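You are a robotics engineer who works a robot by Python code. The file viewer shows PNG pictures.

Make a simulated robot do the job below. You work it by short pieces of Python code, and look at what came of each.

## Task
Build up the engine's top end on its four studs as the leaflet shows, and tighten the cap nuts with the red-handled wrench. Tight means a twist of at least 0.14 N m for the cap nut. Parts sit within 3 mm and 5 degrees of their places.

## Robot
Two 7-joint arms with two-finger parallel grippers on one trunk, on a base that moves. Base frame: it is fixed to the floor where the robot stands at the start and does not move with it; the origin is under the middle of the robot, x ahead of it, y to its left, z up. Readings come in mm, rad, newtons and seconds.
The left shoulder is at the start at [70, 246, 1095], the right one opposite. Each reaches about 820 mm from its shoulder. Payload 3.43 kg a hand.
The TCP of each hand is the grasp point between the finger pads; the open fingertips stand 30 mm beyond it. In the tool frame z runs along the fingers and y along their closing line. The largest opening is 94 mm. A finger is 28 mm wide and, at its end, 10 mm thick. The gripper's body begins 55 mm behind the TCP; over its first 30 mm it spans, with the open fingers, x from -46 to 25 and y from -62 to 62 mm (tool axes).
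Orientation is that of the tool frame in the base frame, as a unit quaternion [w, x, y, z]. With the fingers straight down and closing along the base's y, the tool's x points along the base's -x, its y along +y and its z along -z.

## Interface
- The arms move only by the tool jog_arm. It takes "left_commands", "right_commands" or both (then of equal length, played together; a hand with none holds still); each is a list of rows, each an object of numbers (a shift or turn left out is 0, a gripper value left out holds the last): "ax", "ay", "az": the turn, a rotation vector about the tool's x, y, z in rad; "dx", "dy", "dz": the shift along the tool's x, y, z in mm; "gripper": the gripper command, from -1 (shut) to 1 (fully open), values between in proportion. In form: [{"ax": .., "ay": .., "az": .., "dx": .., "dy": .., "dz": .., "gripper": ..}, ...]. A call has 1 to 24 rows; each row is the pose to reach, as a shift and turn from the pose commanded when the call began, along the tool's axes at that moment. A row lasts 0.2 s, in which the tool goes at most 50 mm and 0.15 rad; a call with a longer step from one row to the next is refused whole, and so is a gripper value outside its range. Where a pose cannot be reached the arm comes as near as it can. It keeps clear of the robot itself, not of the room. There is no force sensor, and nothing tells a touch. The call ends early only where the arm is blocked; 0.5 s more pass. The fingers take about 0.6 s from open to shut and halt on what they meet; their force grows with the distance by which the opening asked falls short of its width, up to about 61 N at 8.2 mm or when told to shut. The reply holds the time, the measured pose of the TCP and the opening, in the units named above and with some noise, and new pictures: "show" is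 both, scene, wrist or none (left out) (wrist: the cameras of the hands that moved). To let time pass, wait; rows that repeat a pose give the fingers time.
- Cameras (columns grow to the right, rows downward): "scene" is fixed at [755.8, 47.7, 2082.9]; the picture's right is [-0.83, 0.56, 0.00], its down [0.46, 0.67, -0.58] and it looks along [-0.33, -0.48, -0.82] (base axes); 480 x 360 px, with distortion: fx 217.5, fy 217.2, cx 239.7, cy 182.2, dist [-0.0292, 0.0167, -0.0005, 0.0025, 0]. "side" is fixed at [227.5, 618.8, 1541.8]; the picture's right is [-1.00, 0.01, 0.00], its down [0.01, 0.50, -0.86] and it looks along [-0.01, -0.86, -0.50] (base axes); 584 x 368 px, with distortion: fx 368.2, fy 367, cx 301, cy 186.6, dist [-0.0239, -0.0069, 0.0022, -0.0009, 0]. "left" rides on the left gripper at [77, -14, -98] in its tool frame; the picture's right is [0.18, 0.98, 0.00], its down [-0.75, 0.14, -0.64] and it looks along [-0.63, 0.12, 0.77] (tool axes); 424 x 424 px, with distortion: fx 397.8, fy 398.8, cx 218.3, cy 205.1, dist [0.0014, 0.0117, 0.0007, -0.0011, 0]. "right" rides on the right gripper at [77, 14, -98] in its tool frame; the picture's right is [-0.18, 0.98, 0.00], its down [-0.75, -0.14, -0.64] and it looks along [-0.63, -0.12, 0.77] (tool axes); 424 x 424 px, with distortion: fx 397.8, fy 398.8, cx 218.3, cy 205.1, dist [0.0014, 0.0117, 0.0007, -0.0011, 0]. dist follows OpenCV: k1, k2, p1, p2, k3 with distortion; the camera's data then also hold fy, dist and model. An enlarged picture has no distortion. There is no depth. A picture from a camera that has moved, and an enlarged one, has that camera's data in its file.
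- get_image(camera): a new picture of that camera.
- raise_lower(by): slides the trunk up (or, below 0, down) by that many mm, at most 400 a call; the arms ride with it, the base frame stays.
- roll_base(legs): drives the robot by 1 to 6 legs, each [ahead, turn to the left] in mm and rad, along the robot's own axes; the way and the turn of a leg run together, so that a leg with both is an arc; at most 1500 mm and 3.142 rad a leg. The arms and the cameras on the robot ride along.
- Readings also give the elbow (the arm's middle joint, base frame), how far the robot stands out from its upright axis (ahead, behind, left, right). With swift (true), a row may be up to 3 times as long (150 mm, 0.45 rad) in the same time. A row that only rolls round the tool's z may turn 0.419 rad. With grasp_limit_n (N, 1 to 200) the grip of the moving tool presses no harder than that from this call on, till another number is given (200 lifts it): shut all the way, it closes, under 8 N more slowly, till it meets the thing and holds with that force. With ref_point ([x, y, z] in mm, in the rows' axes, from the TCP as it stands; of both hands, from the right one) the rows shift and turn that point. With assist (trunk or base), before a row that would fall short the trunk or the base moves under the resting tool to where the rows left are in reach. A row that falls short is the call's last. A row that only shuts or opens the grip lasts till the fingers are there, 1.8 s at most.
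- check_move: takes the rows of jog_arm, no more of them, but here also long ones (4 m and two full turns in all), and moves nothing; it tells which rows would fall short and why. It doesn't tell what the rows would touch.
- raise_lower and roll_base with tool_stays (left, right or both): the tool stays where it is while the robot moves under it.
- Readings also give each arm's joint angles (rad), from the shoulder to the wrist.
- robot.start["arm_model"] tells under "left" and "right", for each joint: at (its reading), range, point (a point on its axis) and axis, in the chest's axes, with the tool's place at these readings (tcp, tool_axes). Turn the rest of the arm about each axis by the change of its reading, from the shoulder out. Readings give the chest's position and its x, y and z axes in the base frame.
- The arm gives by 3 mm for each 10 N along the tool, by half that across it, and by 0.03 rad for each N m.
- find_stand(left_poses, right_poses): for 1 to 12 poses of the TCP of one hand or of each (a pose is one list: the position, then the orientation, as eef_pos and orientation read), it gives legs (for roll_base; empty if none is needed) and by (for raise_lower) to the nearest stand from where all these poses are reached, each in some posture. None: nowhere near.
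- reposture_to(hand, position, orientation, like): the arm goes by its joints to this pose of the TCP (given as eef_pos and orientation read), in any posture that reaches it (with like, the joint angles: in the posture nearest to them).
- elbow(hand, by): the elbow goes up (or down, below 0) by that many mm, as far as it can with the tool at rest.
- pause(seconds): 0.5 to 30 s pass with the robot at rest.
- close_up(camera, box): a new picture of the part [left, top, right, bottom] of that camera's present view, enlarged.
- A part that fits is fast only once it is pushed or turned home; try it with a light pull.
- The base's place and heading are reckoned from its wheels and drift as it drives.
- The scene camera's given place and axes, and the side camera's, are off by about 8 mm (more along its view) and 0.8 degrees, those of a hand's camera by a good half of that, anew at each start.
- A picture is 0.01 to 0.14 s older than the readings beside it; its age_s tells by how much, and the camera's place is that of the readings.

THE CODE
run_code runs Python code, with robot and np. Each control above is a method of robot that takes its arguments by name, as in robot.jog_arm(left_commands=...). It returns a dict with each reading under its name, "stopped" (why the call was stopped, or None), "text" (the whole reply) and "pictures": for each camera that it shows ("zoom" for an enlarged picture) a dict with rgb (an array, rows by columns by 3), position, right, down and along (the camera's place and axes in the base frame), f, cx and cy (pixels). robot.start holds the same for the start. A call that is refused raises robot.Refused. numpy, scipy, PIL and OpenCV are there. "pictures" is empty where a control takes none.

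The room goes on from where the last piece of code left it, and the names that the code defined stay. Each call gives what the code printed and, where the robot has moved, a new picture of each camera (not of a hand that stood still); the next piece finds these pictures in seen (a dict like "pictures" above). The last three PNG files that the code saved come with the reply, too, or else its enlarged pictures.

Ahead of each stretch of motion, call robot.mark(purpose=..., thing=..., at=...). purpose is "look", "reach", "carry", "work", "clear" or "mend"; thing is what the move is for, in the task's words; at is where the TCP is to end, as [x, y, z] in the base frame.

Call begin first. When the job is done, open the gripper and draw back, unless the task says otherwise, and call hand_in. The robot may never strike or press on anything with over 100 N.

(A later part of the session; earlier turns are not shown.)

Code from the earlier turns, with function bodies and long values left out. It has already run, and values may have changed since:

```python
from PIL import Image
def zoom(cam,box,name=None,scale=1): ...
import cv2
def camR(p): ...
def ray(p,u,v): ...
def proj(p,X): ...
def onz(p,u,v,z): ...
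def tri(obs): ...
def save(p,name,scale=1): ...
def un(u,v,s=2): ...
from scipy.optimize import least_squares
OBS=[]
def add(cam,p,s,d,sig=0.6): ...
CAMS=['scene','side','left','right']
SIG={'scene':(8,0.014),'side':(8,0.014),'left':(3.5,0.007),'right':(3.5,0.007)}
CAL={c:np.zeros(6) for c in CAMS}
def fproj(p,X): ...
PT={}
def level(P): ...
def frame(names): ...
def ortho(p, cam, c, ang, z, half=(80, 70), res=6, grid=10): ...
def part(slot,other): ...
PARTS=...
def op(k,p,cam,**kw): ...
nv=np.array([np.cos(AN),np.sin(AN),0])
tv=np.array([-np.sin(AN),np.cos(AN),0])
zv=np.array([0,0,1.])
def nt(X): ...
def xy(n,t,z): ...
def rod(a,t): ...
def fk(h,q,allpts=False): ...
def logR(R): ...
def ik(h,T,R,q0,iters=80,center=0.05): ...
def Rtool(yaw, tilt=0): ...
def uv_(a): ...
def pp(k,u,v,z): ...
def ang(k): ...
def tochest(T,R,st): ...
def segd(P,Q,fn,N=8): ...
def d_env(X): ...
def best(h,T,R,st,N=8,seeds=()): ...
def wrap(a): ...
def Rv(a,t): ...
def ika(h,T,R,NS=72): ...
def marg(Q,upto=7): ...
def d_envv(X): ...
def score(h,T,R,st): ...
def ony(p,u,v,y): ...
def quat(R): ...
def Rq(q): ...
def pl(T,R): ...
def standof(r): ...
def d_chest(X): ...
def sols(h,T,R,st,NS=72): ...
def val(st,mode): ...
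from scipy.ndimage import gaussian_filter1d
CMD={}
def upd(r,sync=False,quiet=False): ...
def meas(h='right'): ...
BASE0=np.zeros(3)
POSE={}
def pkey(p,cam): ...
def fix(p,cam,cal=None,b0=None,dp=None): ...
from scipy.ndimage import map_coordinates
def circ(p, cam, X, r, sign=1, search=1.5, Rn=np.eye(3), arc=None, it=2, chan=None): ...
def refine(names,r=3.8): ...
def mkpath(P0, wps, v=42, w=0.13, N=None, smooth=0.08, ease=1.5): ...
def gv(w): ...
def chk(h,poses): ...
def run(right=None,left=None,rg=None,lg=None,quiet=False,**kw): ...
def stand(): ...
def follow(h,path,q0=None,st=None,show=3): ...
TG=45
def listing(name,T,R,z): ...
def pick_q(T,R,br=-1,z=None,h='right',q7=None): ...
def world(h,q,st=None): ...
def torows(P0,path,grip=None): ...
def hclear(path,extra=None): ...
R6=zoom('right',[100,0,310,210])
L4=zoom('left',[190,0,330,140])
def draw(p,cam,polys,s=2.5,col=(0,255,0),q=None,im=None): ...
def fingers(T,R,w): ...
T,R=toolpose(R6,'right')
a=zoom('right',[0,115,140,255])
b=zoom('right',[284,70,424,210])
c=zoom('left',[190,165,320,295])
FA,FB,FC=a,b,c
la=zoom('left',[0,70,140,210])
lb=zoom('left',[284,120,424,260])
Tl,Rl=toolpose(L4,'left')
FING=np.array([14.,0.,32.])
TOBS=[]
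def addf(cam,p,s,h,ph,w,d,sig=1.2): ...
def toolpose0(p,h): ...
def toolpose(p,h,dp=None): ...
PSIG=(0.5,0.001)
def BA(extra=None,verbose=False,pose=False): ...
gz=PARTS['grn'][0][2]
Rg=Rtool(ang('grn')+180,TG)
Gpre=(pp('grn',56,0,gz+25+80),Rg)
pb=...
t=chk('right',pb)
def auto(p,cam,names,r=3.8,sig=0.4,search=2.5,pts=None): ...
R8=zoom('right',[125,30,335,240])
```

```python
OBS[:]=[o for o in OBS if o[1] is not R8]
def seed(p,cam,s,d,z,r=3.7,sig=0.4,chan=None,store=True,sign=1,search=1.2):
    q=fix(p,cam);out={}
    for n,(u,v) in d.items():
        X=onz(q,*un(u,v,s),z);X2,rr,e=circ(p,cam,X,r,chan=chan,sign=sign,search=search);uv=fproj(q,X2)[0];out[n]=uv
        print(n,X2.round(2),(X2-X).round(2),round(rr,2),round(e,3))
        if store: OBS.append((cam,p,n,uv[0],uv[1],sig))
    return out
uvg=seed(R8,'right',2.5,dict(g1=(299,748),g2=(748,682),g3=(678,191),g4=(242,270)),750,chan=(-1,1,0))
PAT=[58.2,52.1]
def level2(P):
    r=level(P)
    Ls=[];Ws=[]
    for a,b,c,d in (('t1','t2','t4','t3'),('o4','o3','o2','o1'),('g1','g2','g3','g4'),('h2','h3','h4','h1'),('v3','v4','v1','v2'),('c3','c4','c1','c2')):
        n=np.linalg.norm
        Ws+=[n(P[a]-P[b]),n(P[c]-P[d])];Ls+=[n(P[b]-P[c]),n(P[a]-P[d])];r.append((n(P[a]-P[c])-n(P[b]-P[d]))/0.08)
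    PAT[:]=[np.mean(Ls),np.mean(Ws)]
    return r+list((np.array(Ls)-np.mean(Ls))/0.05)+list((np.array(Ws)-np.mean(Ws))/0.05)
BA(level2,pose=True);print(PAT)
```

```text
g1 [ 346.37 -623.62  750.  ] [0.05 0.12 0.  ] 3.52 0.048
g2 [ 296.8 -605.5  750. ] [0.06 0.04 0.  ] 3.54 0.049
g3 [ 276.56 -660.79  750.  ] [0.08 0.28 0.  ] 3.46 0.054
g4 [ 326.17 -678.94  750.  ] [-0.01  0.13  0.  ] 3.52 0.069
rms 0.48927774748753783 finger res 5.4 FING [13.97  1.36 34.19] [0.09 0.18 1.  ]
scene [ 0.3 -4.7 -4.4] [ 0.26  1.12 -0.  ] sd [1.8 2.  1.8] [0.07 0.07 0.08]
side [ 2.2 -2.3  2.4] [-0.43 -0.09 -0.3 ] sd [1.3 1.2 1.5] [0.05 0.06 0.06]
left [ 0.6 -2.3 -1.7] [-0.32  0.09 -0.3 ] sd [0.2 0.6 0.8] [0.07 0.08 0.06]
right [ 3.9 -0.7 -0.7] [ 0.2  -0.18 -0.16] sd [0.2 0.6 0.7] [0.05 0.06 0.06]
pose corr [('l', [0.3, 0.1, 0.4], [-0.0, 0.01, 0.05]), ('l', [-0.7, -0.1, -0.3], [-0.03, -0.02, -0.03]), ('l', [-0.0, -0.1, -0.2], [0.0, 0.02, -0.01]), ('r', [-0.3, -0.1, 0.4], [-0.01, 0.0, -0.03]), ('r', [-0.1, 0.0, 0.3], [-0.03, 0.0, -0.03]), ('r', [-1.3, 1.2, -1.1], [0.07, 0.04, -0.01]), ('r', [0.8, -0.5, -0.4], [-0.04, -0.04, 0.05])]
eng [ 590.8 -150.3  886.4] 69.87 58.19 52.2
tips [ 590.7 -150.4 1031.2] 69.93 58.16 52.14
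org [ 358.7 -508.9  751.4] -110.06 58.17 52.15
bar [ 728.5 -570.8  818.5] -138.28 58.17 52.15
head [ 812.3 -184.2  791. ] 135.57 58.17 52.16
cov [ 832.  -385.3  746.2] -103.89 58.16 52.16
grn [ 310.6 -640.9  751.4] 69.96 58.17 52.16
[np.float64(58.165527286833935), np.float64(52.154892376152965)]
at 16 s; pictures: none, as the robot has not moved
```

```python
def offs(p,h='right'):
    # what to add to a true pose to get the command, from a picture taken at the present stop
    T,R=toolpose(p,h);return CMD[h][0]-T,CMD[h][1]@R.T
def cm(T,R,o): return (T+o[0],o[1]@R)
o=offs(R8);print(o[0],np.degrees(logR(o[1])))
gz=PARTS['grn'][0][2];Rg=Rtool(ang('grn')+180,TG)
Gat=cm(pp('grn',55,0,gz-10+33.9),Rg,o)
robot.mark(purpose='reach',thing='green base gasket',at=Gat[0].tolist())
p=mkpath(CMD['right'],[Gat],v=22)
print(len(p),chk('right',p))
r=run(right=p)
R9=robot.get_image(camera='right')['pictures']['right'];T,R=toolpose(R9,'right');print(T,T-Gat[0]+o[0])
save(R9,'a.png',2.5)
```

```text
[0.338 0.317 1.261] [ 0.127 -0.152 -0.101]
6 every row is in reach
right t 17.3 pos [ 327.6 -590.2  778.6] err [-2.2 -1.3  2. ] rot err deg [-0.13  0.08  0.17] w 93.9 q [1.759, 2.168, 0.344, 1.885, -0.127, 1.522, 2.199] elbow nt [ 351. -411. 1192.] chest z 1247.3
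[ 329.347 -591.06   777.927] [-0.134 -1.858  2.607]
at 17 s; pictures: scene, right, side, a.png
```

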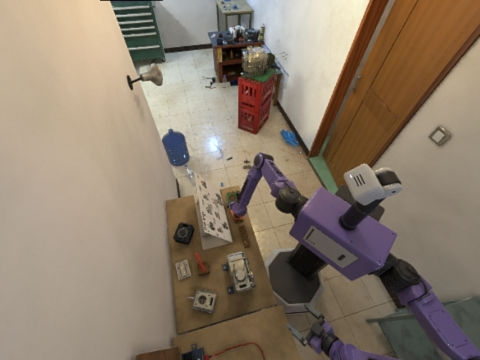

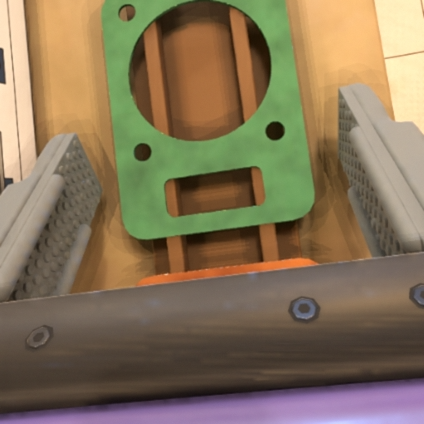

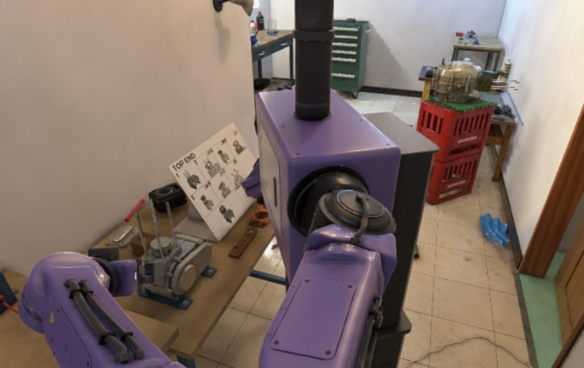

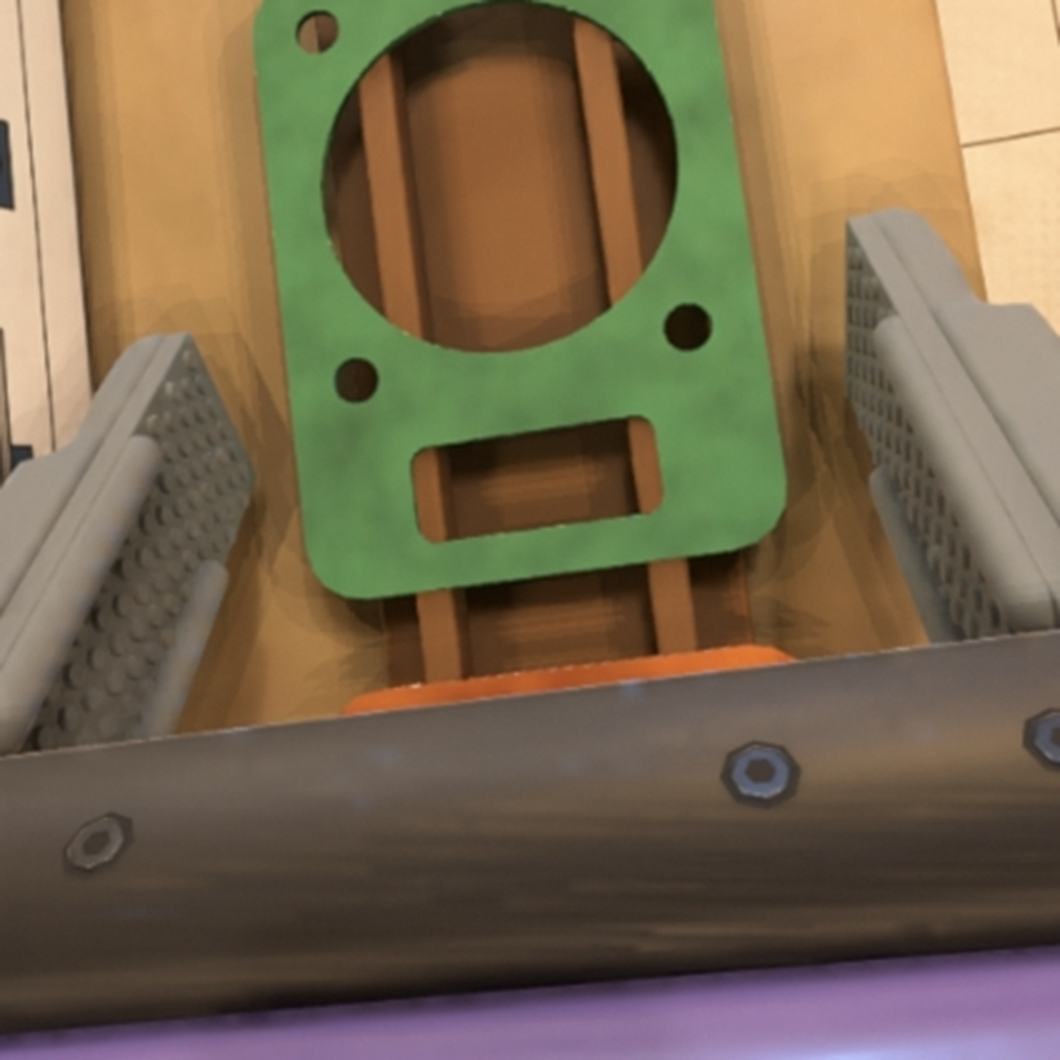

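```python
def rrect(u0,u1,v,r,step=1.5):
    P=[];N=[]
    for (cx,cy,a0) in ((u1-r,v-r,0),(u0+r,v-r,90),(u0+r,-v+r,180),(u1-r,-v+r,270)):
        for a in np.radians(np.linspace(a0,a0+90,max(3,int(r*1.57/step)))): P.append((cx+r*np.cos(a),cy+r*np.sin(a)));N.append((np.cos(a),np.sin(a)))
    for u in np.arange(u0+r+step,u1-r,step): P+=[(u,v),(u,-v)];N+=[(0,1),(0,-1)]
    for w in np.arange(-v+r+step,v-r,step): P+=[(u0,w),(u1,w)];N+=[(-1,0),(1,0)]
    return np.array(P),np.array(N,float)
def ring(cx,cy,r,n):
    a=np.arange(n)*2*np.pi/n;N=np.stack([np.cos(a),np.sin(a)],1);return np.array([cx,cy])+r*N,N
HU,HV=29.08,26.08
def model(bore=None,slot=True,outer=True,hr=3.65):
    M=[('h%d'%i,)+ring(a*HU,b*HV,hr,36) for i,(a,b) in enumerate(((1,1),(1,-1),(-1,1),(-1,-1)))]
    if bore: M.append(('bore',)+ring(0,0,bore,120))
    if slot: M.append(('slot',)+rrect(41,56,19,3))
    if outer: M.append(('out',)+rrect(-39.3,63.3,37.2,9))
    return M
def fitplate(pics,cam,T,R,M,chan=None,searches=(3,1.5,0.7,0.5),level=False,mask=None,show=True):
    # edge fit of a flat outline; every contour gets its own grow/shrink so that only its centre counts
    if isinstance(pics,dict): pics=[pics]
    cams=[cam]*len(pics) if isinstance(cam,str) else cam
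    T=np.array(T,float);R=R.copy();gr=np.zeros(len(M))
    P=np.vstack([m[1] for m in M]);N=np.vstack([m[2] for m in M]);gi=np.concatenate([[i]*len(m[1]) for i,m in enumerate(M)])
    P3=np.c_[P,np.zeros(len(P))];N3=np.c_[N,np.zeros(len(P))]
    for S in searches:
        data=[]
        for p,c in zip(pics,cams):
            q=fix(p,c);g=p['rgb'].astype(float);ss=np.linspace(-S,S,41)
            X=T+(P3[:,None]+N3[:,None]*(gr[gi][:,None,None]+ss[None,:,None]))@R.T
            uv=fproj(q,X.reshape(-1,3)).reshape(len(P),-1,2);H_,W_=g.shape[:2]
            ok=(uv.min((1,2))>2)&(uv[...,0].max(1)<W_-3)&(uv[...,1].max(1)<H_-3)
            if mask is not None: ok&=mask(P,gi,p)
            chs=[g@np.array(chan)] if chan is not None else [g[...,k] for k in range(3)]
            pxs=np.linalg.norm(uv[:,-1]-uv[:,0],axis=1)/40;sg=max(0.8,0.6/np.median(pxs))
            d=np.sqrt(sum(gaussian_filter1d(map_coordinates(ch,[uv[...,1].ravel(),uv[...,0].ravel()],order=3,mode='nearest').reshape(len(P),-1),sg,axis=1,order=1)**2 for ch in chs))
            k=d.argmax(1);w=d.max(1)/pxs;ok&=(k>1)&(k<39)&(w>2.0)
            e=uv[np.arange(len(P)),k];tg=fproj(q,T+(P3+N3*gr[gi][:,None]+0.2*np.cross([0,0,1],N3))@R.T)-uv[:,20];nn=np.stack([-tg[:,1],tg[:,0]],1);nn/=np.linalg.norm(nn,axis=1)[:,None]
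            data.append((q,ok,e,nn,np.clip(w/8,0,1)))
        def res(x):
            Rx=cv2.Rodrigues(x[3:6].copy())[0]@R;X=T+x[:3]+(P3+N3*x[6:][gi][:,None])@Rx.T
            r=[(((fproj(q,X)-e)*nn).sum(1)*w)[ok] for q,ok,e,nn,w in data]
            r.append(x[6:]*np.array([2 if m[0][0]=='h' else 6 for m in M]))
            if level: r.append(Rx[:2,2]*3000)
            return np.concatenate(r)
        s=least_squares(res,np.r_[np.zeros(6),gr],loss='cauchy',f_scale=0.4,x_scale='jac')
        T=T+s.x[:3];R=cv2.Rodrigues(s.x[3:6].copy())[0]@R;gr=s.x[6:]
    if show: print('fit n',[int(d[1].sum()) for d in data],'med px',np.median(np.abs(s.fun)).round(2),'grow',gr.round(2),'T',T.round(2),'yaw',np.degrees(np.arctan2(R[1,0],R[0,0])).round(2),'tilt',np.degrees(R[:2,2]).round(2))
    return T,R
def drawplate(p,cam,T,R,M,s=2.5,im=None,col=(255,0,255)):
    q=fix(p,cam)
    if im is None: im=np.array(Image.fromarray(p['rgb']).resize((int(p['rgb'].shape[1]*s),int(p['rgb'].shape[0]*s)),Image.LANCZOS))
    for m in M:
        for a in (fproj(q,T+np.c_[m[1],np.zeros(len(m[1]))]@R.T)+.5)*s-.5:
            if abs(a).max()<1e4: cv2.circle(im,tuple((a*16).astype(int)),14,col,-1,cv2.LINE_AA,4)
    return im
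def ppose(k): return PARTS[k][0].copy(),rod(zv,PARTS[k][1])
MG=model(28.3)
Tg,Rgk=fitplate(R8,'right',*ppose('grn'),MG,chan=(-1,1,0))
R9z=zoom('right',[90,0,335,245])
Tg2,Rg2=fitplate(R9z,'right',*ppose('grn'),MG,chan=(-1,1,0))
save(drawplate(R9z,'right',Tg2,Rg2,MG),'a.png')
T,R=toolpose(R9z,'right')
print('TCP in part frame',Rg2.T@(T-Tg2),'corner',Rg2.T@(T+R@np.array([-14,0,34])-Tg2),np.degrees(logR(Rg2.T@R@Rtool(180,TG).T)))
```

```text
fit n [550] med px 0.16 grow [-0.15 -0.18 -0.22 -0.19  0.04 -0.09 -0.07] T [ 310.68 -640.71  751.87] yaw 69.96 tilt [0.09 0.16]
fit n [450] med px 0.25 grow [-0.16 -0.21  0.   -0.32  0.05 -0.05 -0.05] T [ 311.55 -642.4   752.61] yaw 69.96 tilt [-0.34 -0.07]
TCP in part frame [54.406  0.746 25.143] corner [40.214  0.868 -8.777] [ 0.191  0.084 -0.036]
at 17 s; pictures: a.png
```

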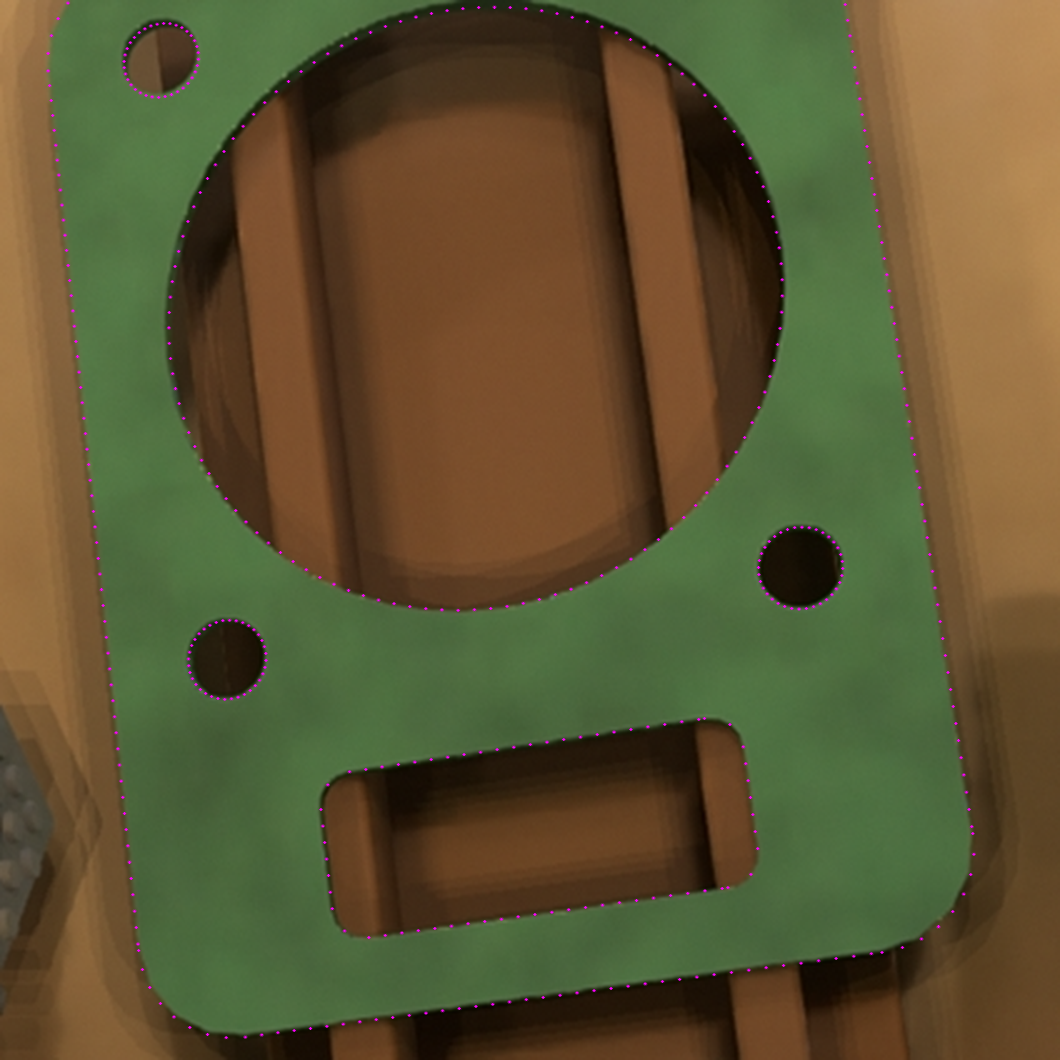

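```python
def grip(w,limit=None,h='right',n=1):
    kw={} if limit is None else dict(grasp_limit_n=limit)
    g=-1 if w is None else gv(w)
    return run(**{h:[CMD[h]]*n,h[0]+'g':[g]*n},**kw)
def inhand(Tp,Rp,p):
    T,R=toolpose(p,'right');return R.T@(Tp-T),R.T@Rp
r=grip(None,30)
R10=zoom('right',[90,0,335,245])
Tg3,Rg3=fitplate(R10,'right',Tg2,Rg2,MG,chan=(-1,1,0))
save(drawplate(R10,'right',Tg3,Rg3,MG),'a.png')
T,R=toolpose(R10,'right')
print('TCP in part frame',Rg3.T@(T-Tg3),'corner',Rg3.T@(T+R@np.array([-14,0,34])-Tg3),np.degrees(logR(Rg3.T@R@Rtool(180,TG).T)))
```

```text
right t 18.6 pos [ 329.1 -591.8  777.3] err [-0.7 -2.9  0.7] rot err deg [-0.05  0.14  0.13] w 72.8 q [1.763, 2.168, 0.342, 1.881, -0.126, 1.52, 2.199] elbow nt [ 354. -413. 1191.] chest z 1247.3
fit n [432] med px 0.24 grow [-0.16 -0.22 -0.   -0.14  0.05 -0.06 -0.09] T [ 310.79 -641.97  754.27] yaw 69.35 tilt [-0.23  0.36]
TCP in part frame [54.733 -0.083 24.382] corner [40.836 -0.078 -9.661] [ 0.246 -0.414  0.573]
at 19 s; pictures: scene, right, side, a.png
```

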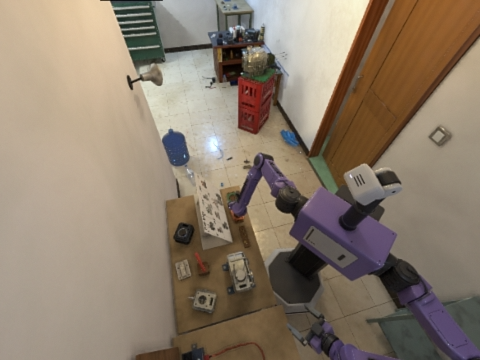

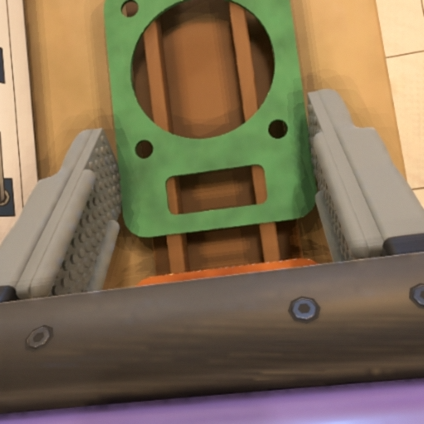

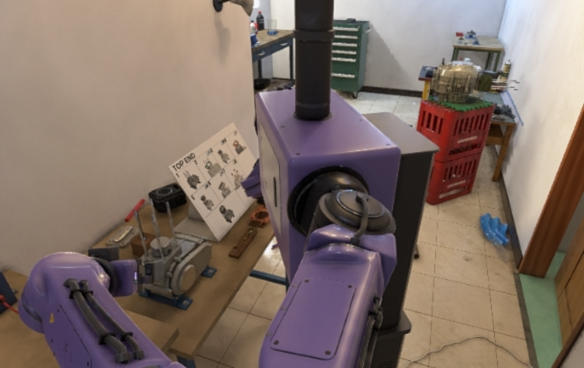

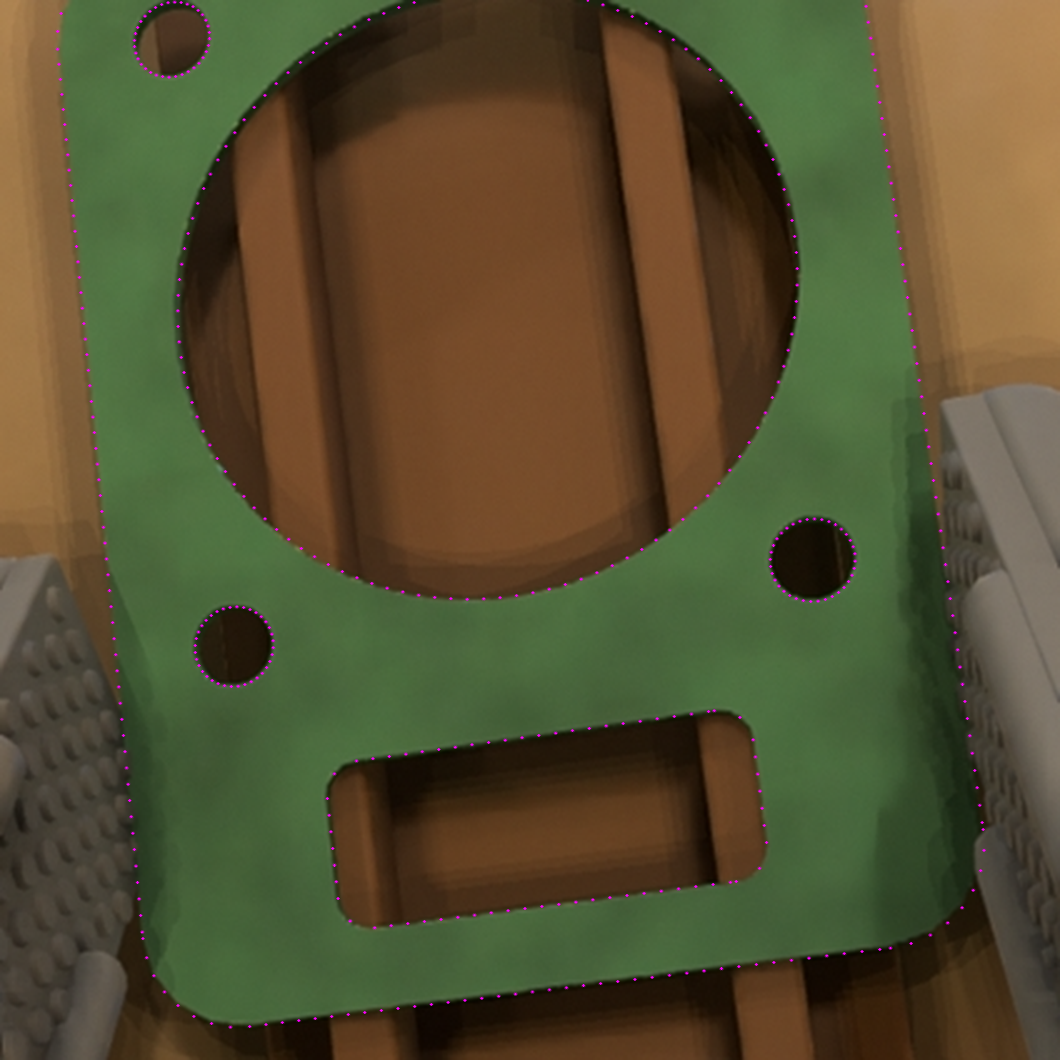

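```python
_old=d_envv
def box(n,t,z,n0,n1,t0,t1,z1):
    m0=lambda x:np.maximum(0,x);return np.sqrt(np.maximum(m0(n0-n),n-n1)**2+np.maximum(m0(t0-t),t-t1)**2+m0(z-z1)**2)
def d_envv(X):
    n=X@nv;t=X@tv;z=X[...,2]
    return np.minimum.reduce([_old(X),box(n,t,z,535,660,-90,135,888),box(n,t,z,765,830,-125,0,906),box(n,t,z,495,530,-280,-130,768)])
GH=inhand(Tg3,Rg3,R10)
def toolfor(Tp,Rp,H): R=Rp@H[1].T;return Tp-R@H[0],R
def tipspose(dz): T,R=ppose('tips');return T+[0,0,dz],R
ext=GH[0]+np.array([[u,v,0] for u in(-39,12,63) for v in(-37,0,37)])@GH[1].T
Ghov=toolfor(*tipspose(17),GH)
up=(CMD['right'][0]+[0,0,45],CMD['right'][1])
for c in ([(xy(555,-330,870),Rtool(-110,45)),(xy(590,-220,930),Rtool(-110,40)),(xy(625,-90,1100),Rtool(-110,42)),(Ghov[0]+[0,0,30]-20*tv,Ghov[1])],
          [(xy(550,-330,860),Rtool(-110,40)),(xy(590,-210,930),Rtool(-110,30)),(xy(620,-90,1110),Rtool(-110,35)),(Ghov[0]+[0,0,30]-20*tv,Ghov[1])]):
    p=mkpath(CMD['right'],[up]+c+[Ghov],v=42);print(len(p),hclear(p,ext));print(chk('right',p[:-1][:23]+[toolfor(*tipspose(-135),GH)]))
```

```text
20 [23. 39. 40. 36. 33. 32. 31. 33. 39. 49. 61. 80. 81. 79. 69. 48. 46. 42. 26. 17.]
every row is in reach
20 [23. 39. 39. 35. 32. 31. 31. 32. 39. 50. 66. 85. 93. 95. 75. 54. 49. 42. 26. 17.]
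every row is in reach
at 19 s; pictures: scene, side
```

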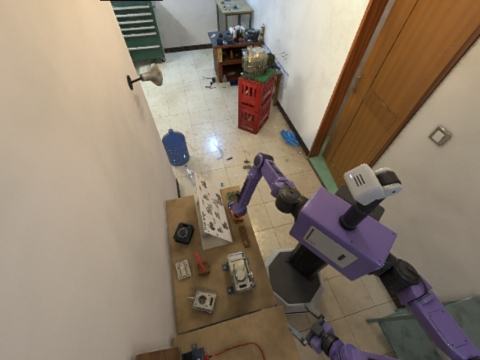

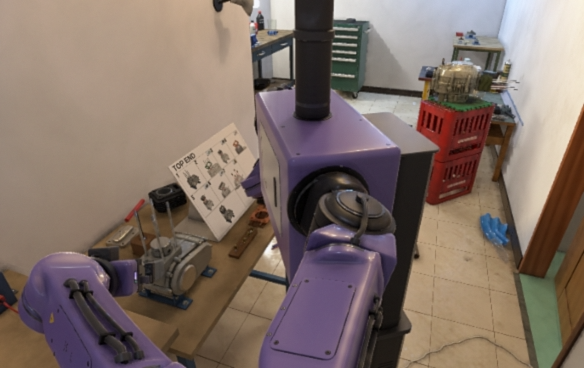

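```python
Ghov=toolfor(*tipspose(15),GH)
c=[(xy(545,-330,862),Rtool(-110,40)),(xy(587,-210,935),Rtool(-110,30)),(xy(620,-90,1115),Rtool(-110,35)),(Ghov[0]+[0,0,35]-15*tv,Ghov[1])]
p=mkpath(CMD['right'],[up]+c+[Ghov],v=40,ease=2);t=chk('right',p);print(len(p),hclear(p,ext),t)
robot.mark(purpose='carry',thing='green base gasket',at=toolfor(*tipspose(-135),GH)[0].tolist())
if t.startswith('every'): r=run(right=p)
```

```text
22 [ 19.  37.  42.  40.  37.  36.  36.  36.  38.  45.  55.  70.  87.  97. 101.  86.  63.  53.  50.  40.  22.  15.] every row is in reach
right t 24.2 pos [ 609.5  -98.1 1070.9] err [-0.   0.9  0.3] rot err deg [0.21 0.04 0.1 ] w 72.8 q [1.915, 0.435, 1.035, 1.682, 0.939, 2.529, 2.239] elbow nt [ 615.  -62. 1326.] chest z 1251.1
at 24 s; pictures: scene, right, side
```

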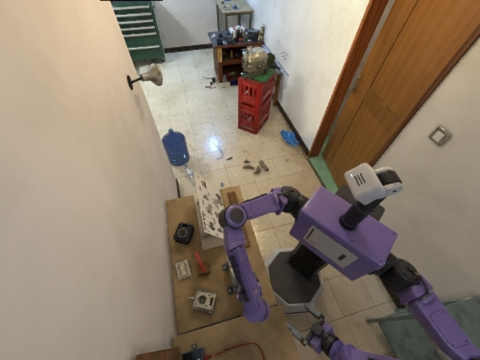

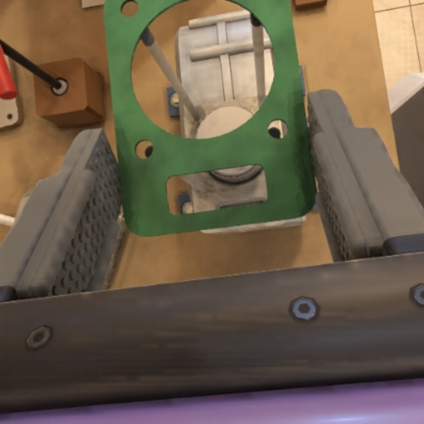

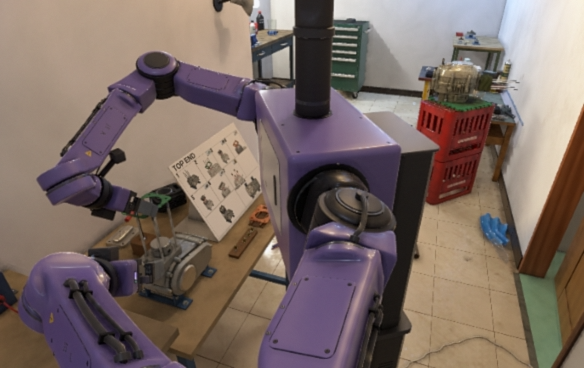

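```python
def around(cam,X,half,ref=None):
    p=robot.get_image(camera=cam)['pictures'][cam];u,v=fproj(fix(p,cam),X)[0];H_,W_=p['rgb'].shape[:2]
    hx=half*W_/H_;u=np.clip(u,hx,W_-hx);v=np.clip(v,half,H_-half)
    return zoom(cam,[int(round(u-hx)),int(round(v-half)),int(round(u+hx)),int(round(v+half))])
def studs():
    return [[PT['t%d'%i],PT['t%d'%i]-[0,0,145]] for i in range(1,5)]+[[PT['t%d'%i]] for i in range(1,5)]
R11=zoom('right',[90,0,335,245])
T,R=toolpose(R11,'right');Tg4,Rg4=fitplate(R11,'right',T+R@GH[0],R@GH[1],MG,chan=(-1,1,0))
print(inhand(Tg4,Rg4,R11)[0],GH[0],'part-tips',Tg4-PARTS['tips'][0])
im=draw(R11,'right',studs());save(drawplate(R11,'right',Tg4,Rg4,MG,im=im),'a.png')
L5=around('left',PARTS['tips'][0]+[0,0,8]+10*tv,70);im=draw(L5,'left',studs());save(drawplate(L5,'left',Tg4,Rg4,MG,im=im),'b.png')
D5=around('side',PARTS['tips'][0],31);im=draw(D5,'side',studs(),2);save(drawplate(D5,'side',Tg4,Rg4,MG,2,im=im),'c.png')
```

```text
fit n [432] med px 0.35 grow [-0.02 -0.12  0.   -0.21  0.14 -0.03 -0.08] T [ 589.3  -150.45 1045.11] yaw 70.1 tilt [-0.33 -0.28]
[21.724  0.492 56.13 ] [21.862  0.528 55.784] part-tips [-1.365 -0.074 13.884]
at 24 s; pictures: a.png, b.png, c.png
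```

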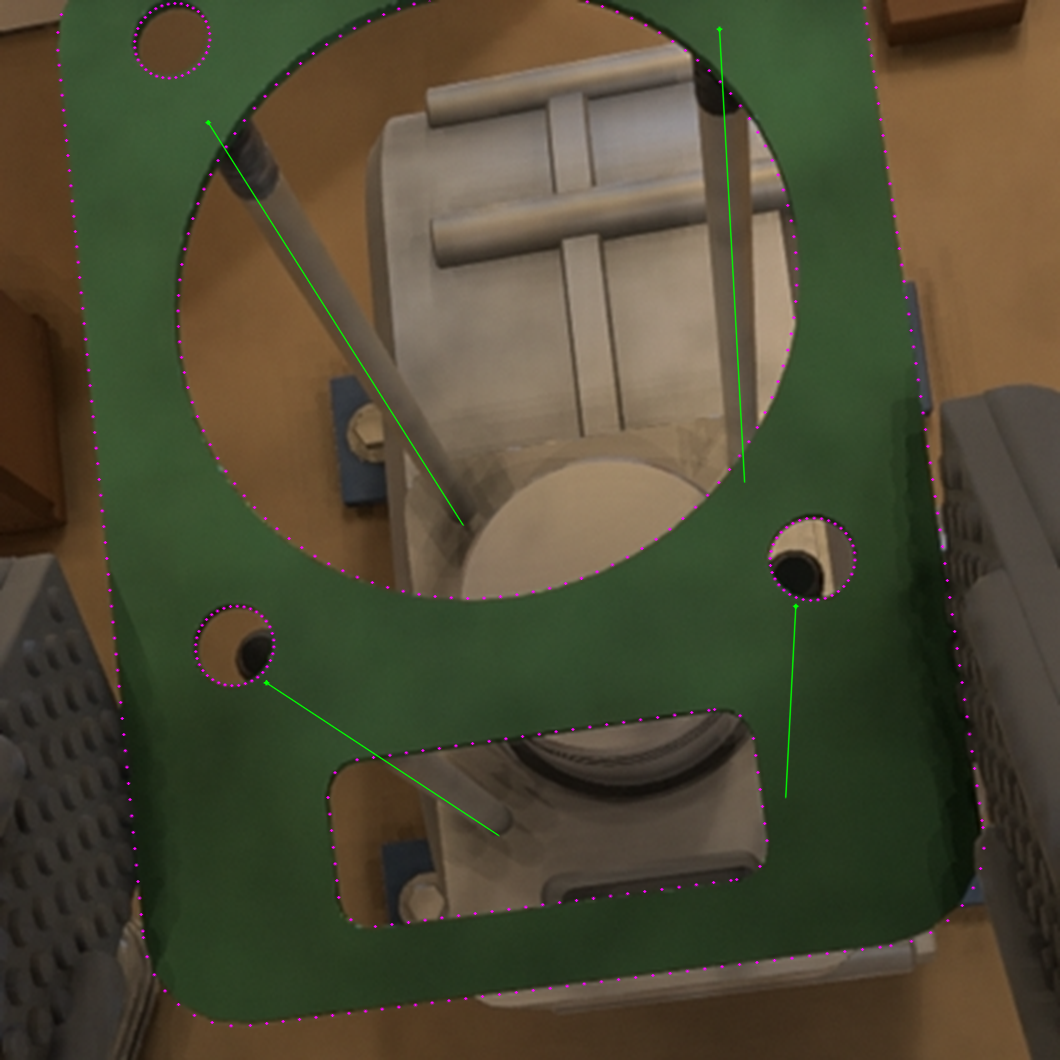

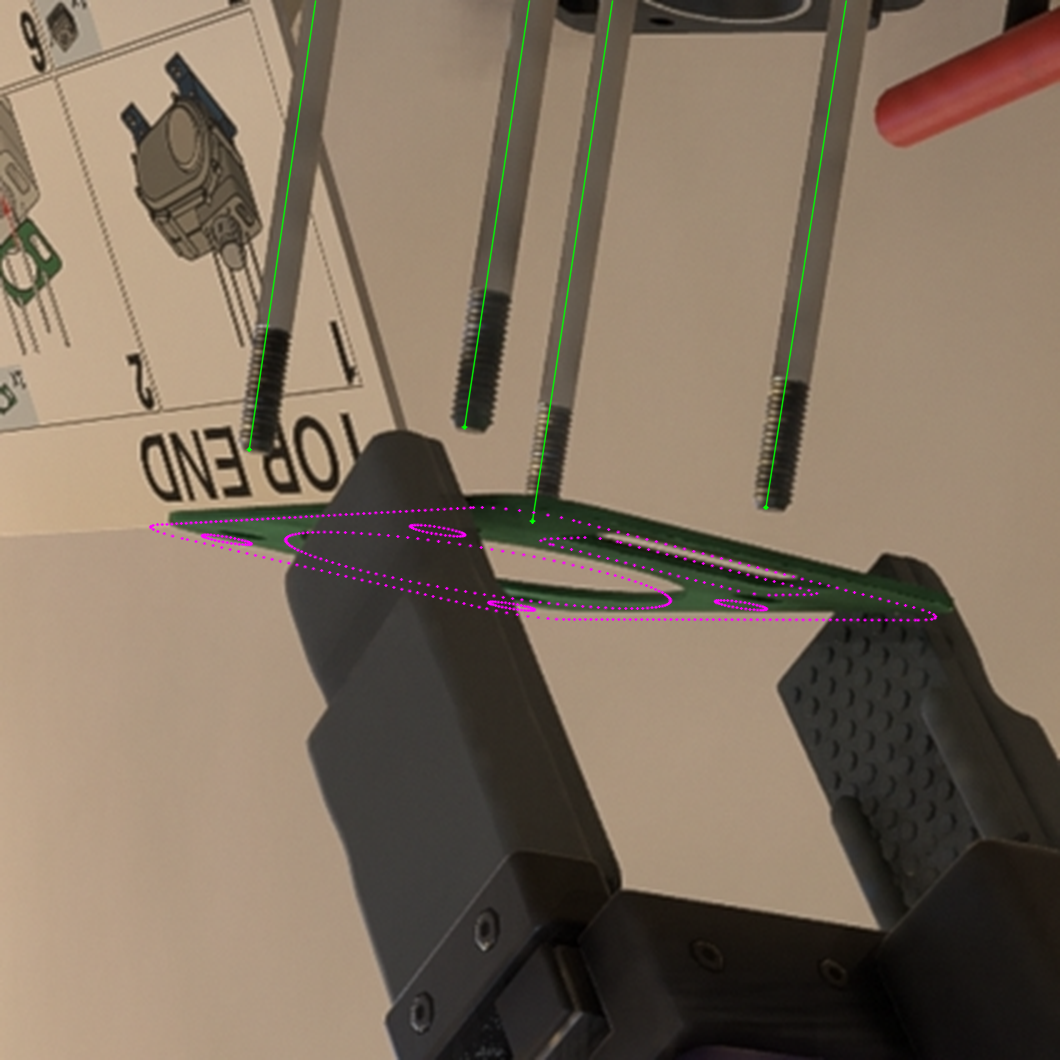

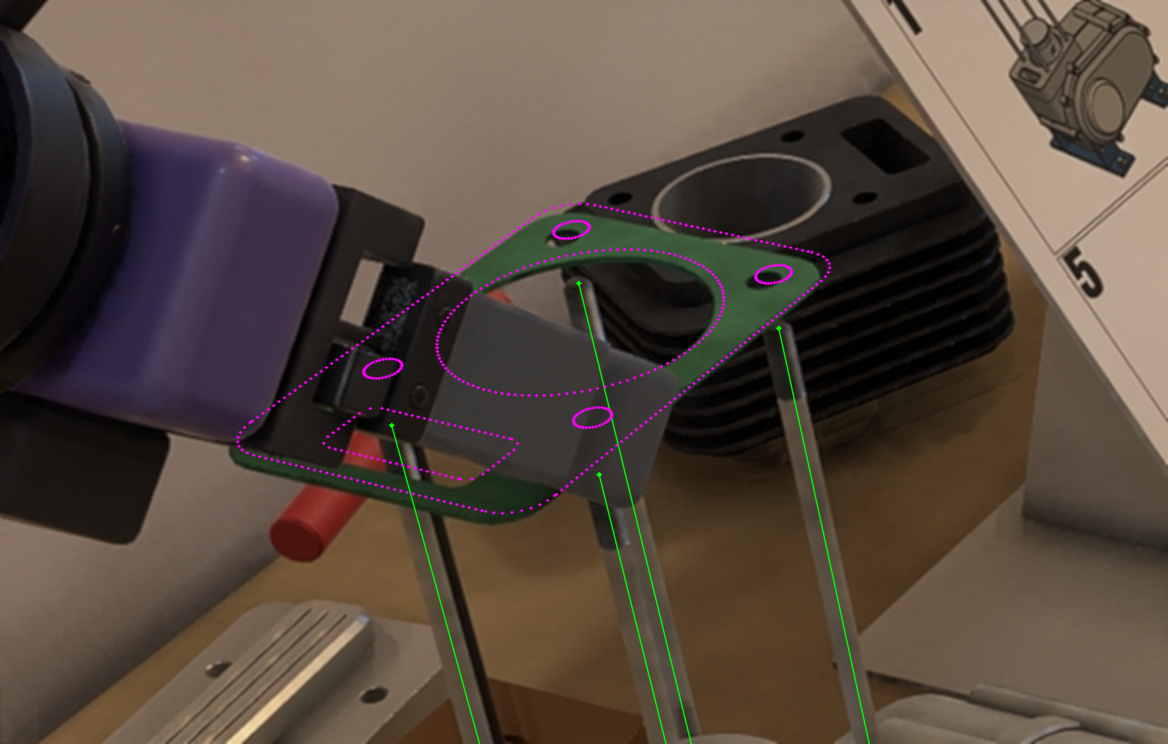

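```python
Ra=zoom('right',[240,95,310,165]);Rb=zoom('right',[110,115,180,185])
save(np.hstack([np.array(Image.fromarray(x['rgb']).resize((848,848),Image.LANCZOS)) for x in (Rb,Ra)]),'a.png')
```

```text
at 24 s; pictures: a.png
```

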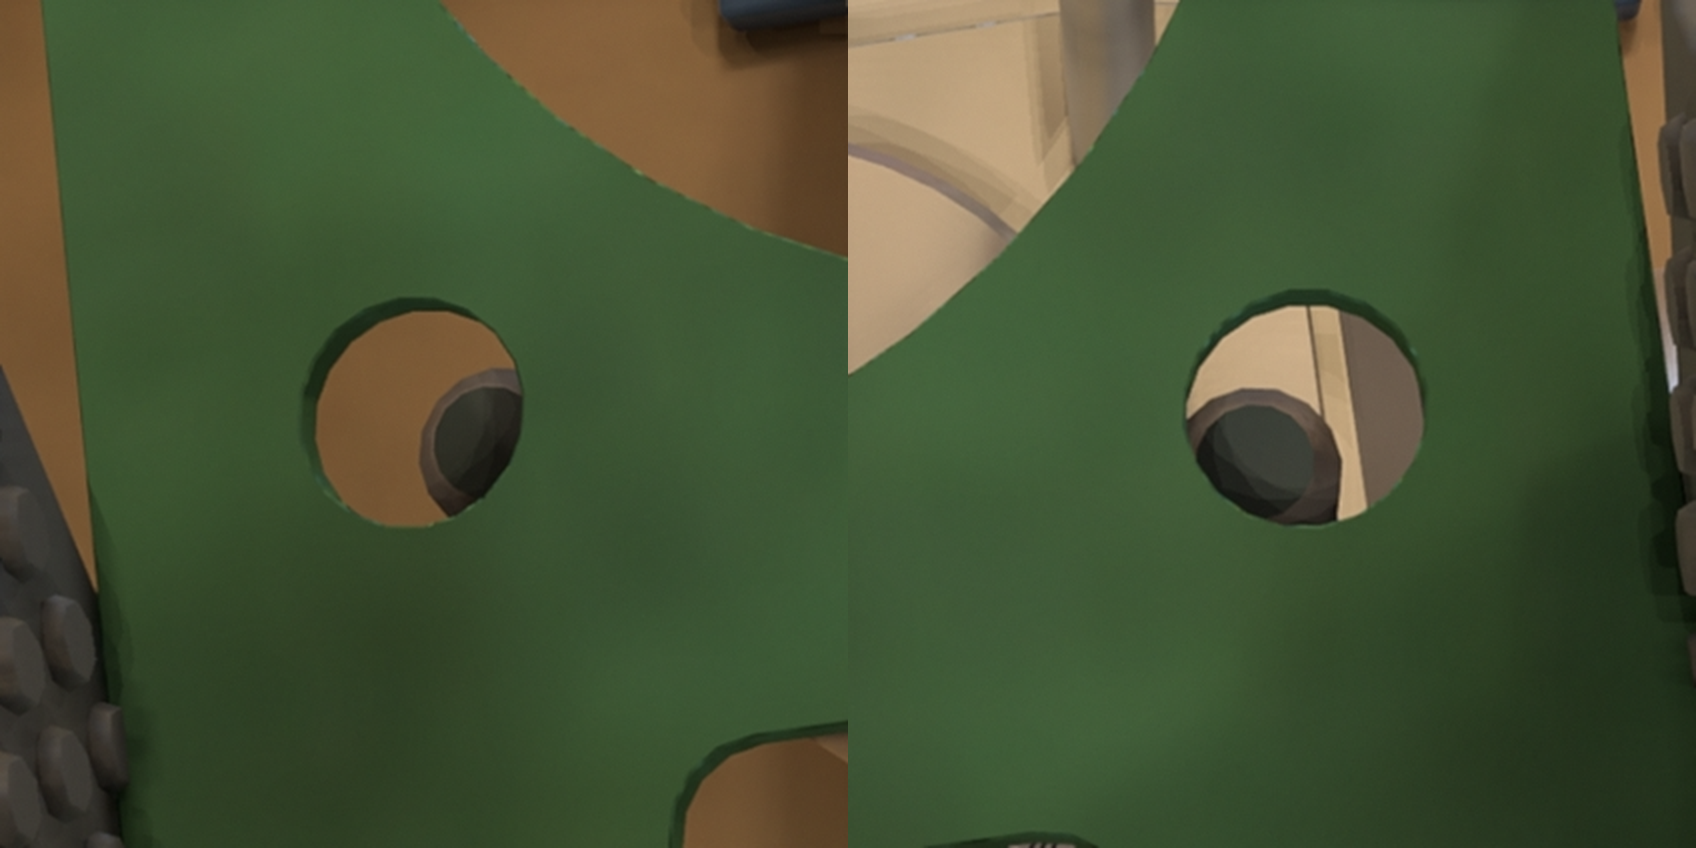

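```python
def resect(cam,pts,lines=(),sig=(3,0.004)):
    # pts: (pic,X,u,v,sigma px); lines: (pic,X0,X1,u,v,sigma px)
    p0=(pts or lines)[0][0]
    def res(dp):
        r=[];qs={}
        def Q(p):
            if id(p) not in qs: qs[id(p)]=fix(p,cam,dp=dp)
            return qs[id(p)]
        for p,X,u,v,s in pts: r+=list((fproj(Q(p),X)[0]-[u,v])/s)
        for p,X0,X1,u,v,s in lines:
            a,b=fproj(Q(p),np.array([X0,X1]));d=(b-a)/np.linalg.norm(b-a);r.append((d[0]*(v-a[1])-d[1]*(u-a[0]))/s)
        return np.r_[r,dp[:3]/sig[0],dp[3:]/sig[1]]
    s=least_squares(res,np.zeros(6),x_scale='jac',loss='soft_l1');POSE[pkey(p0,cam)]=s.x
    print('resect',cam,s.x[:3].round(2),np.degrees(s.x[3:]).round(2),'res',s.fun[:-6].round(1) if len(s.fun)<30 else np.sqrt(np.mean(s.fun[:-6]**2)).round(2))
def ax(i): return PT['t%d'%i],PT['t%d'%i]-[0,0,145]
resect('right',[(Ra,PT['t1'],*un(407,461),1),(Rb,PT['t2'],*un(492,446),1.5),(R11,PT['b2'],*un(497,820,2.5),1.5),(R11,PT['fFR'],*un(376,432,2.5),2)],
       [(R11,*ax(4),*un(254,175,2.5),1),(R11,*ax(4),*un(400,395,2.5),1),(R11,*ax(3),*un(724,130,2.5),1),(R11,*ax(3),*un(742,430,2.5),1)])
resect('left',[(L5,PT['t3'],*un(258,450,2.5),.7),(L5,PT['t1'],*un(471,430,2.5),.7),(L5,PT['t2'],*un(773,509,2.5),.7)],[(L5,*ax(4),*un(552,430,2.5),.7),(L5,*ax(4),*un(612,50,2.5),.7),(L5,*ax(2),*un(850,10,2.5),.7),(L5,*ax(3),*un(322,10,2.5),.7)])
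T,R=toolpose(R11,'right');Tg4,Rg4=fitplate(R11,'right',T+R@GH[0],R@GH[1],MG,chan=(-1,1,0))
def rel(T,R):
    T0,R0=ppose('tips');print('part in stud frame u,v,z',(R0.T@(T-T0)).round(2),'rot deg',np.degrees(logR(R0.T@R)).round(2))
rel(Tg4,Rg4)
im=draw(R11,'right',studs());save(drawplate(R11,'right',Tg4,Rg4,MG,im=im),'a.png')
im=draw(L5,'left',studs());save(drawplate(L5,'left',Tg4,Rg4,MG,im=im),'b.png')
im=draw(D5,'side',studs(),2);save(drawplate(D5,'side',Tg4,Rg4,MG,2,im=im),'c.png')
```

```text
resect right [ 0.44  2.2  -1.3 ] [ 0.02 -0.25 -0.14] res [-0.   0.4  0.1 -0.9  0.6  0.3 -1.6 -0.5 -0.2 -2.7  0.2  0.6]
resect left [-0.94  1.44 -0.36] [-0.06 -0.02 -0.06] res [-0.7  0.6  0.4 -0.5 -0.7 -0.1 -0.6  0.3 -0.5  0. ]
fit n [432] med px 0.36 grow [-0.02 -0.12 -0.   -0.2   0.14 -0.03 -0.08] T [ 590.21 -148.18 1043.76] yaw 69.95 tilt [-0.59 -0.29]
part in stud frame u,v,z [ 1.91  1.18 12.53] rot deg [-0.46 -0.48  0.02]
at 24 s; pictures: a.png, b.png, c.png
```

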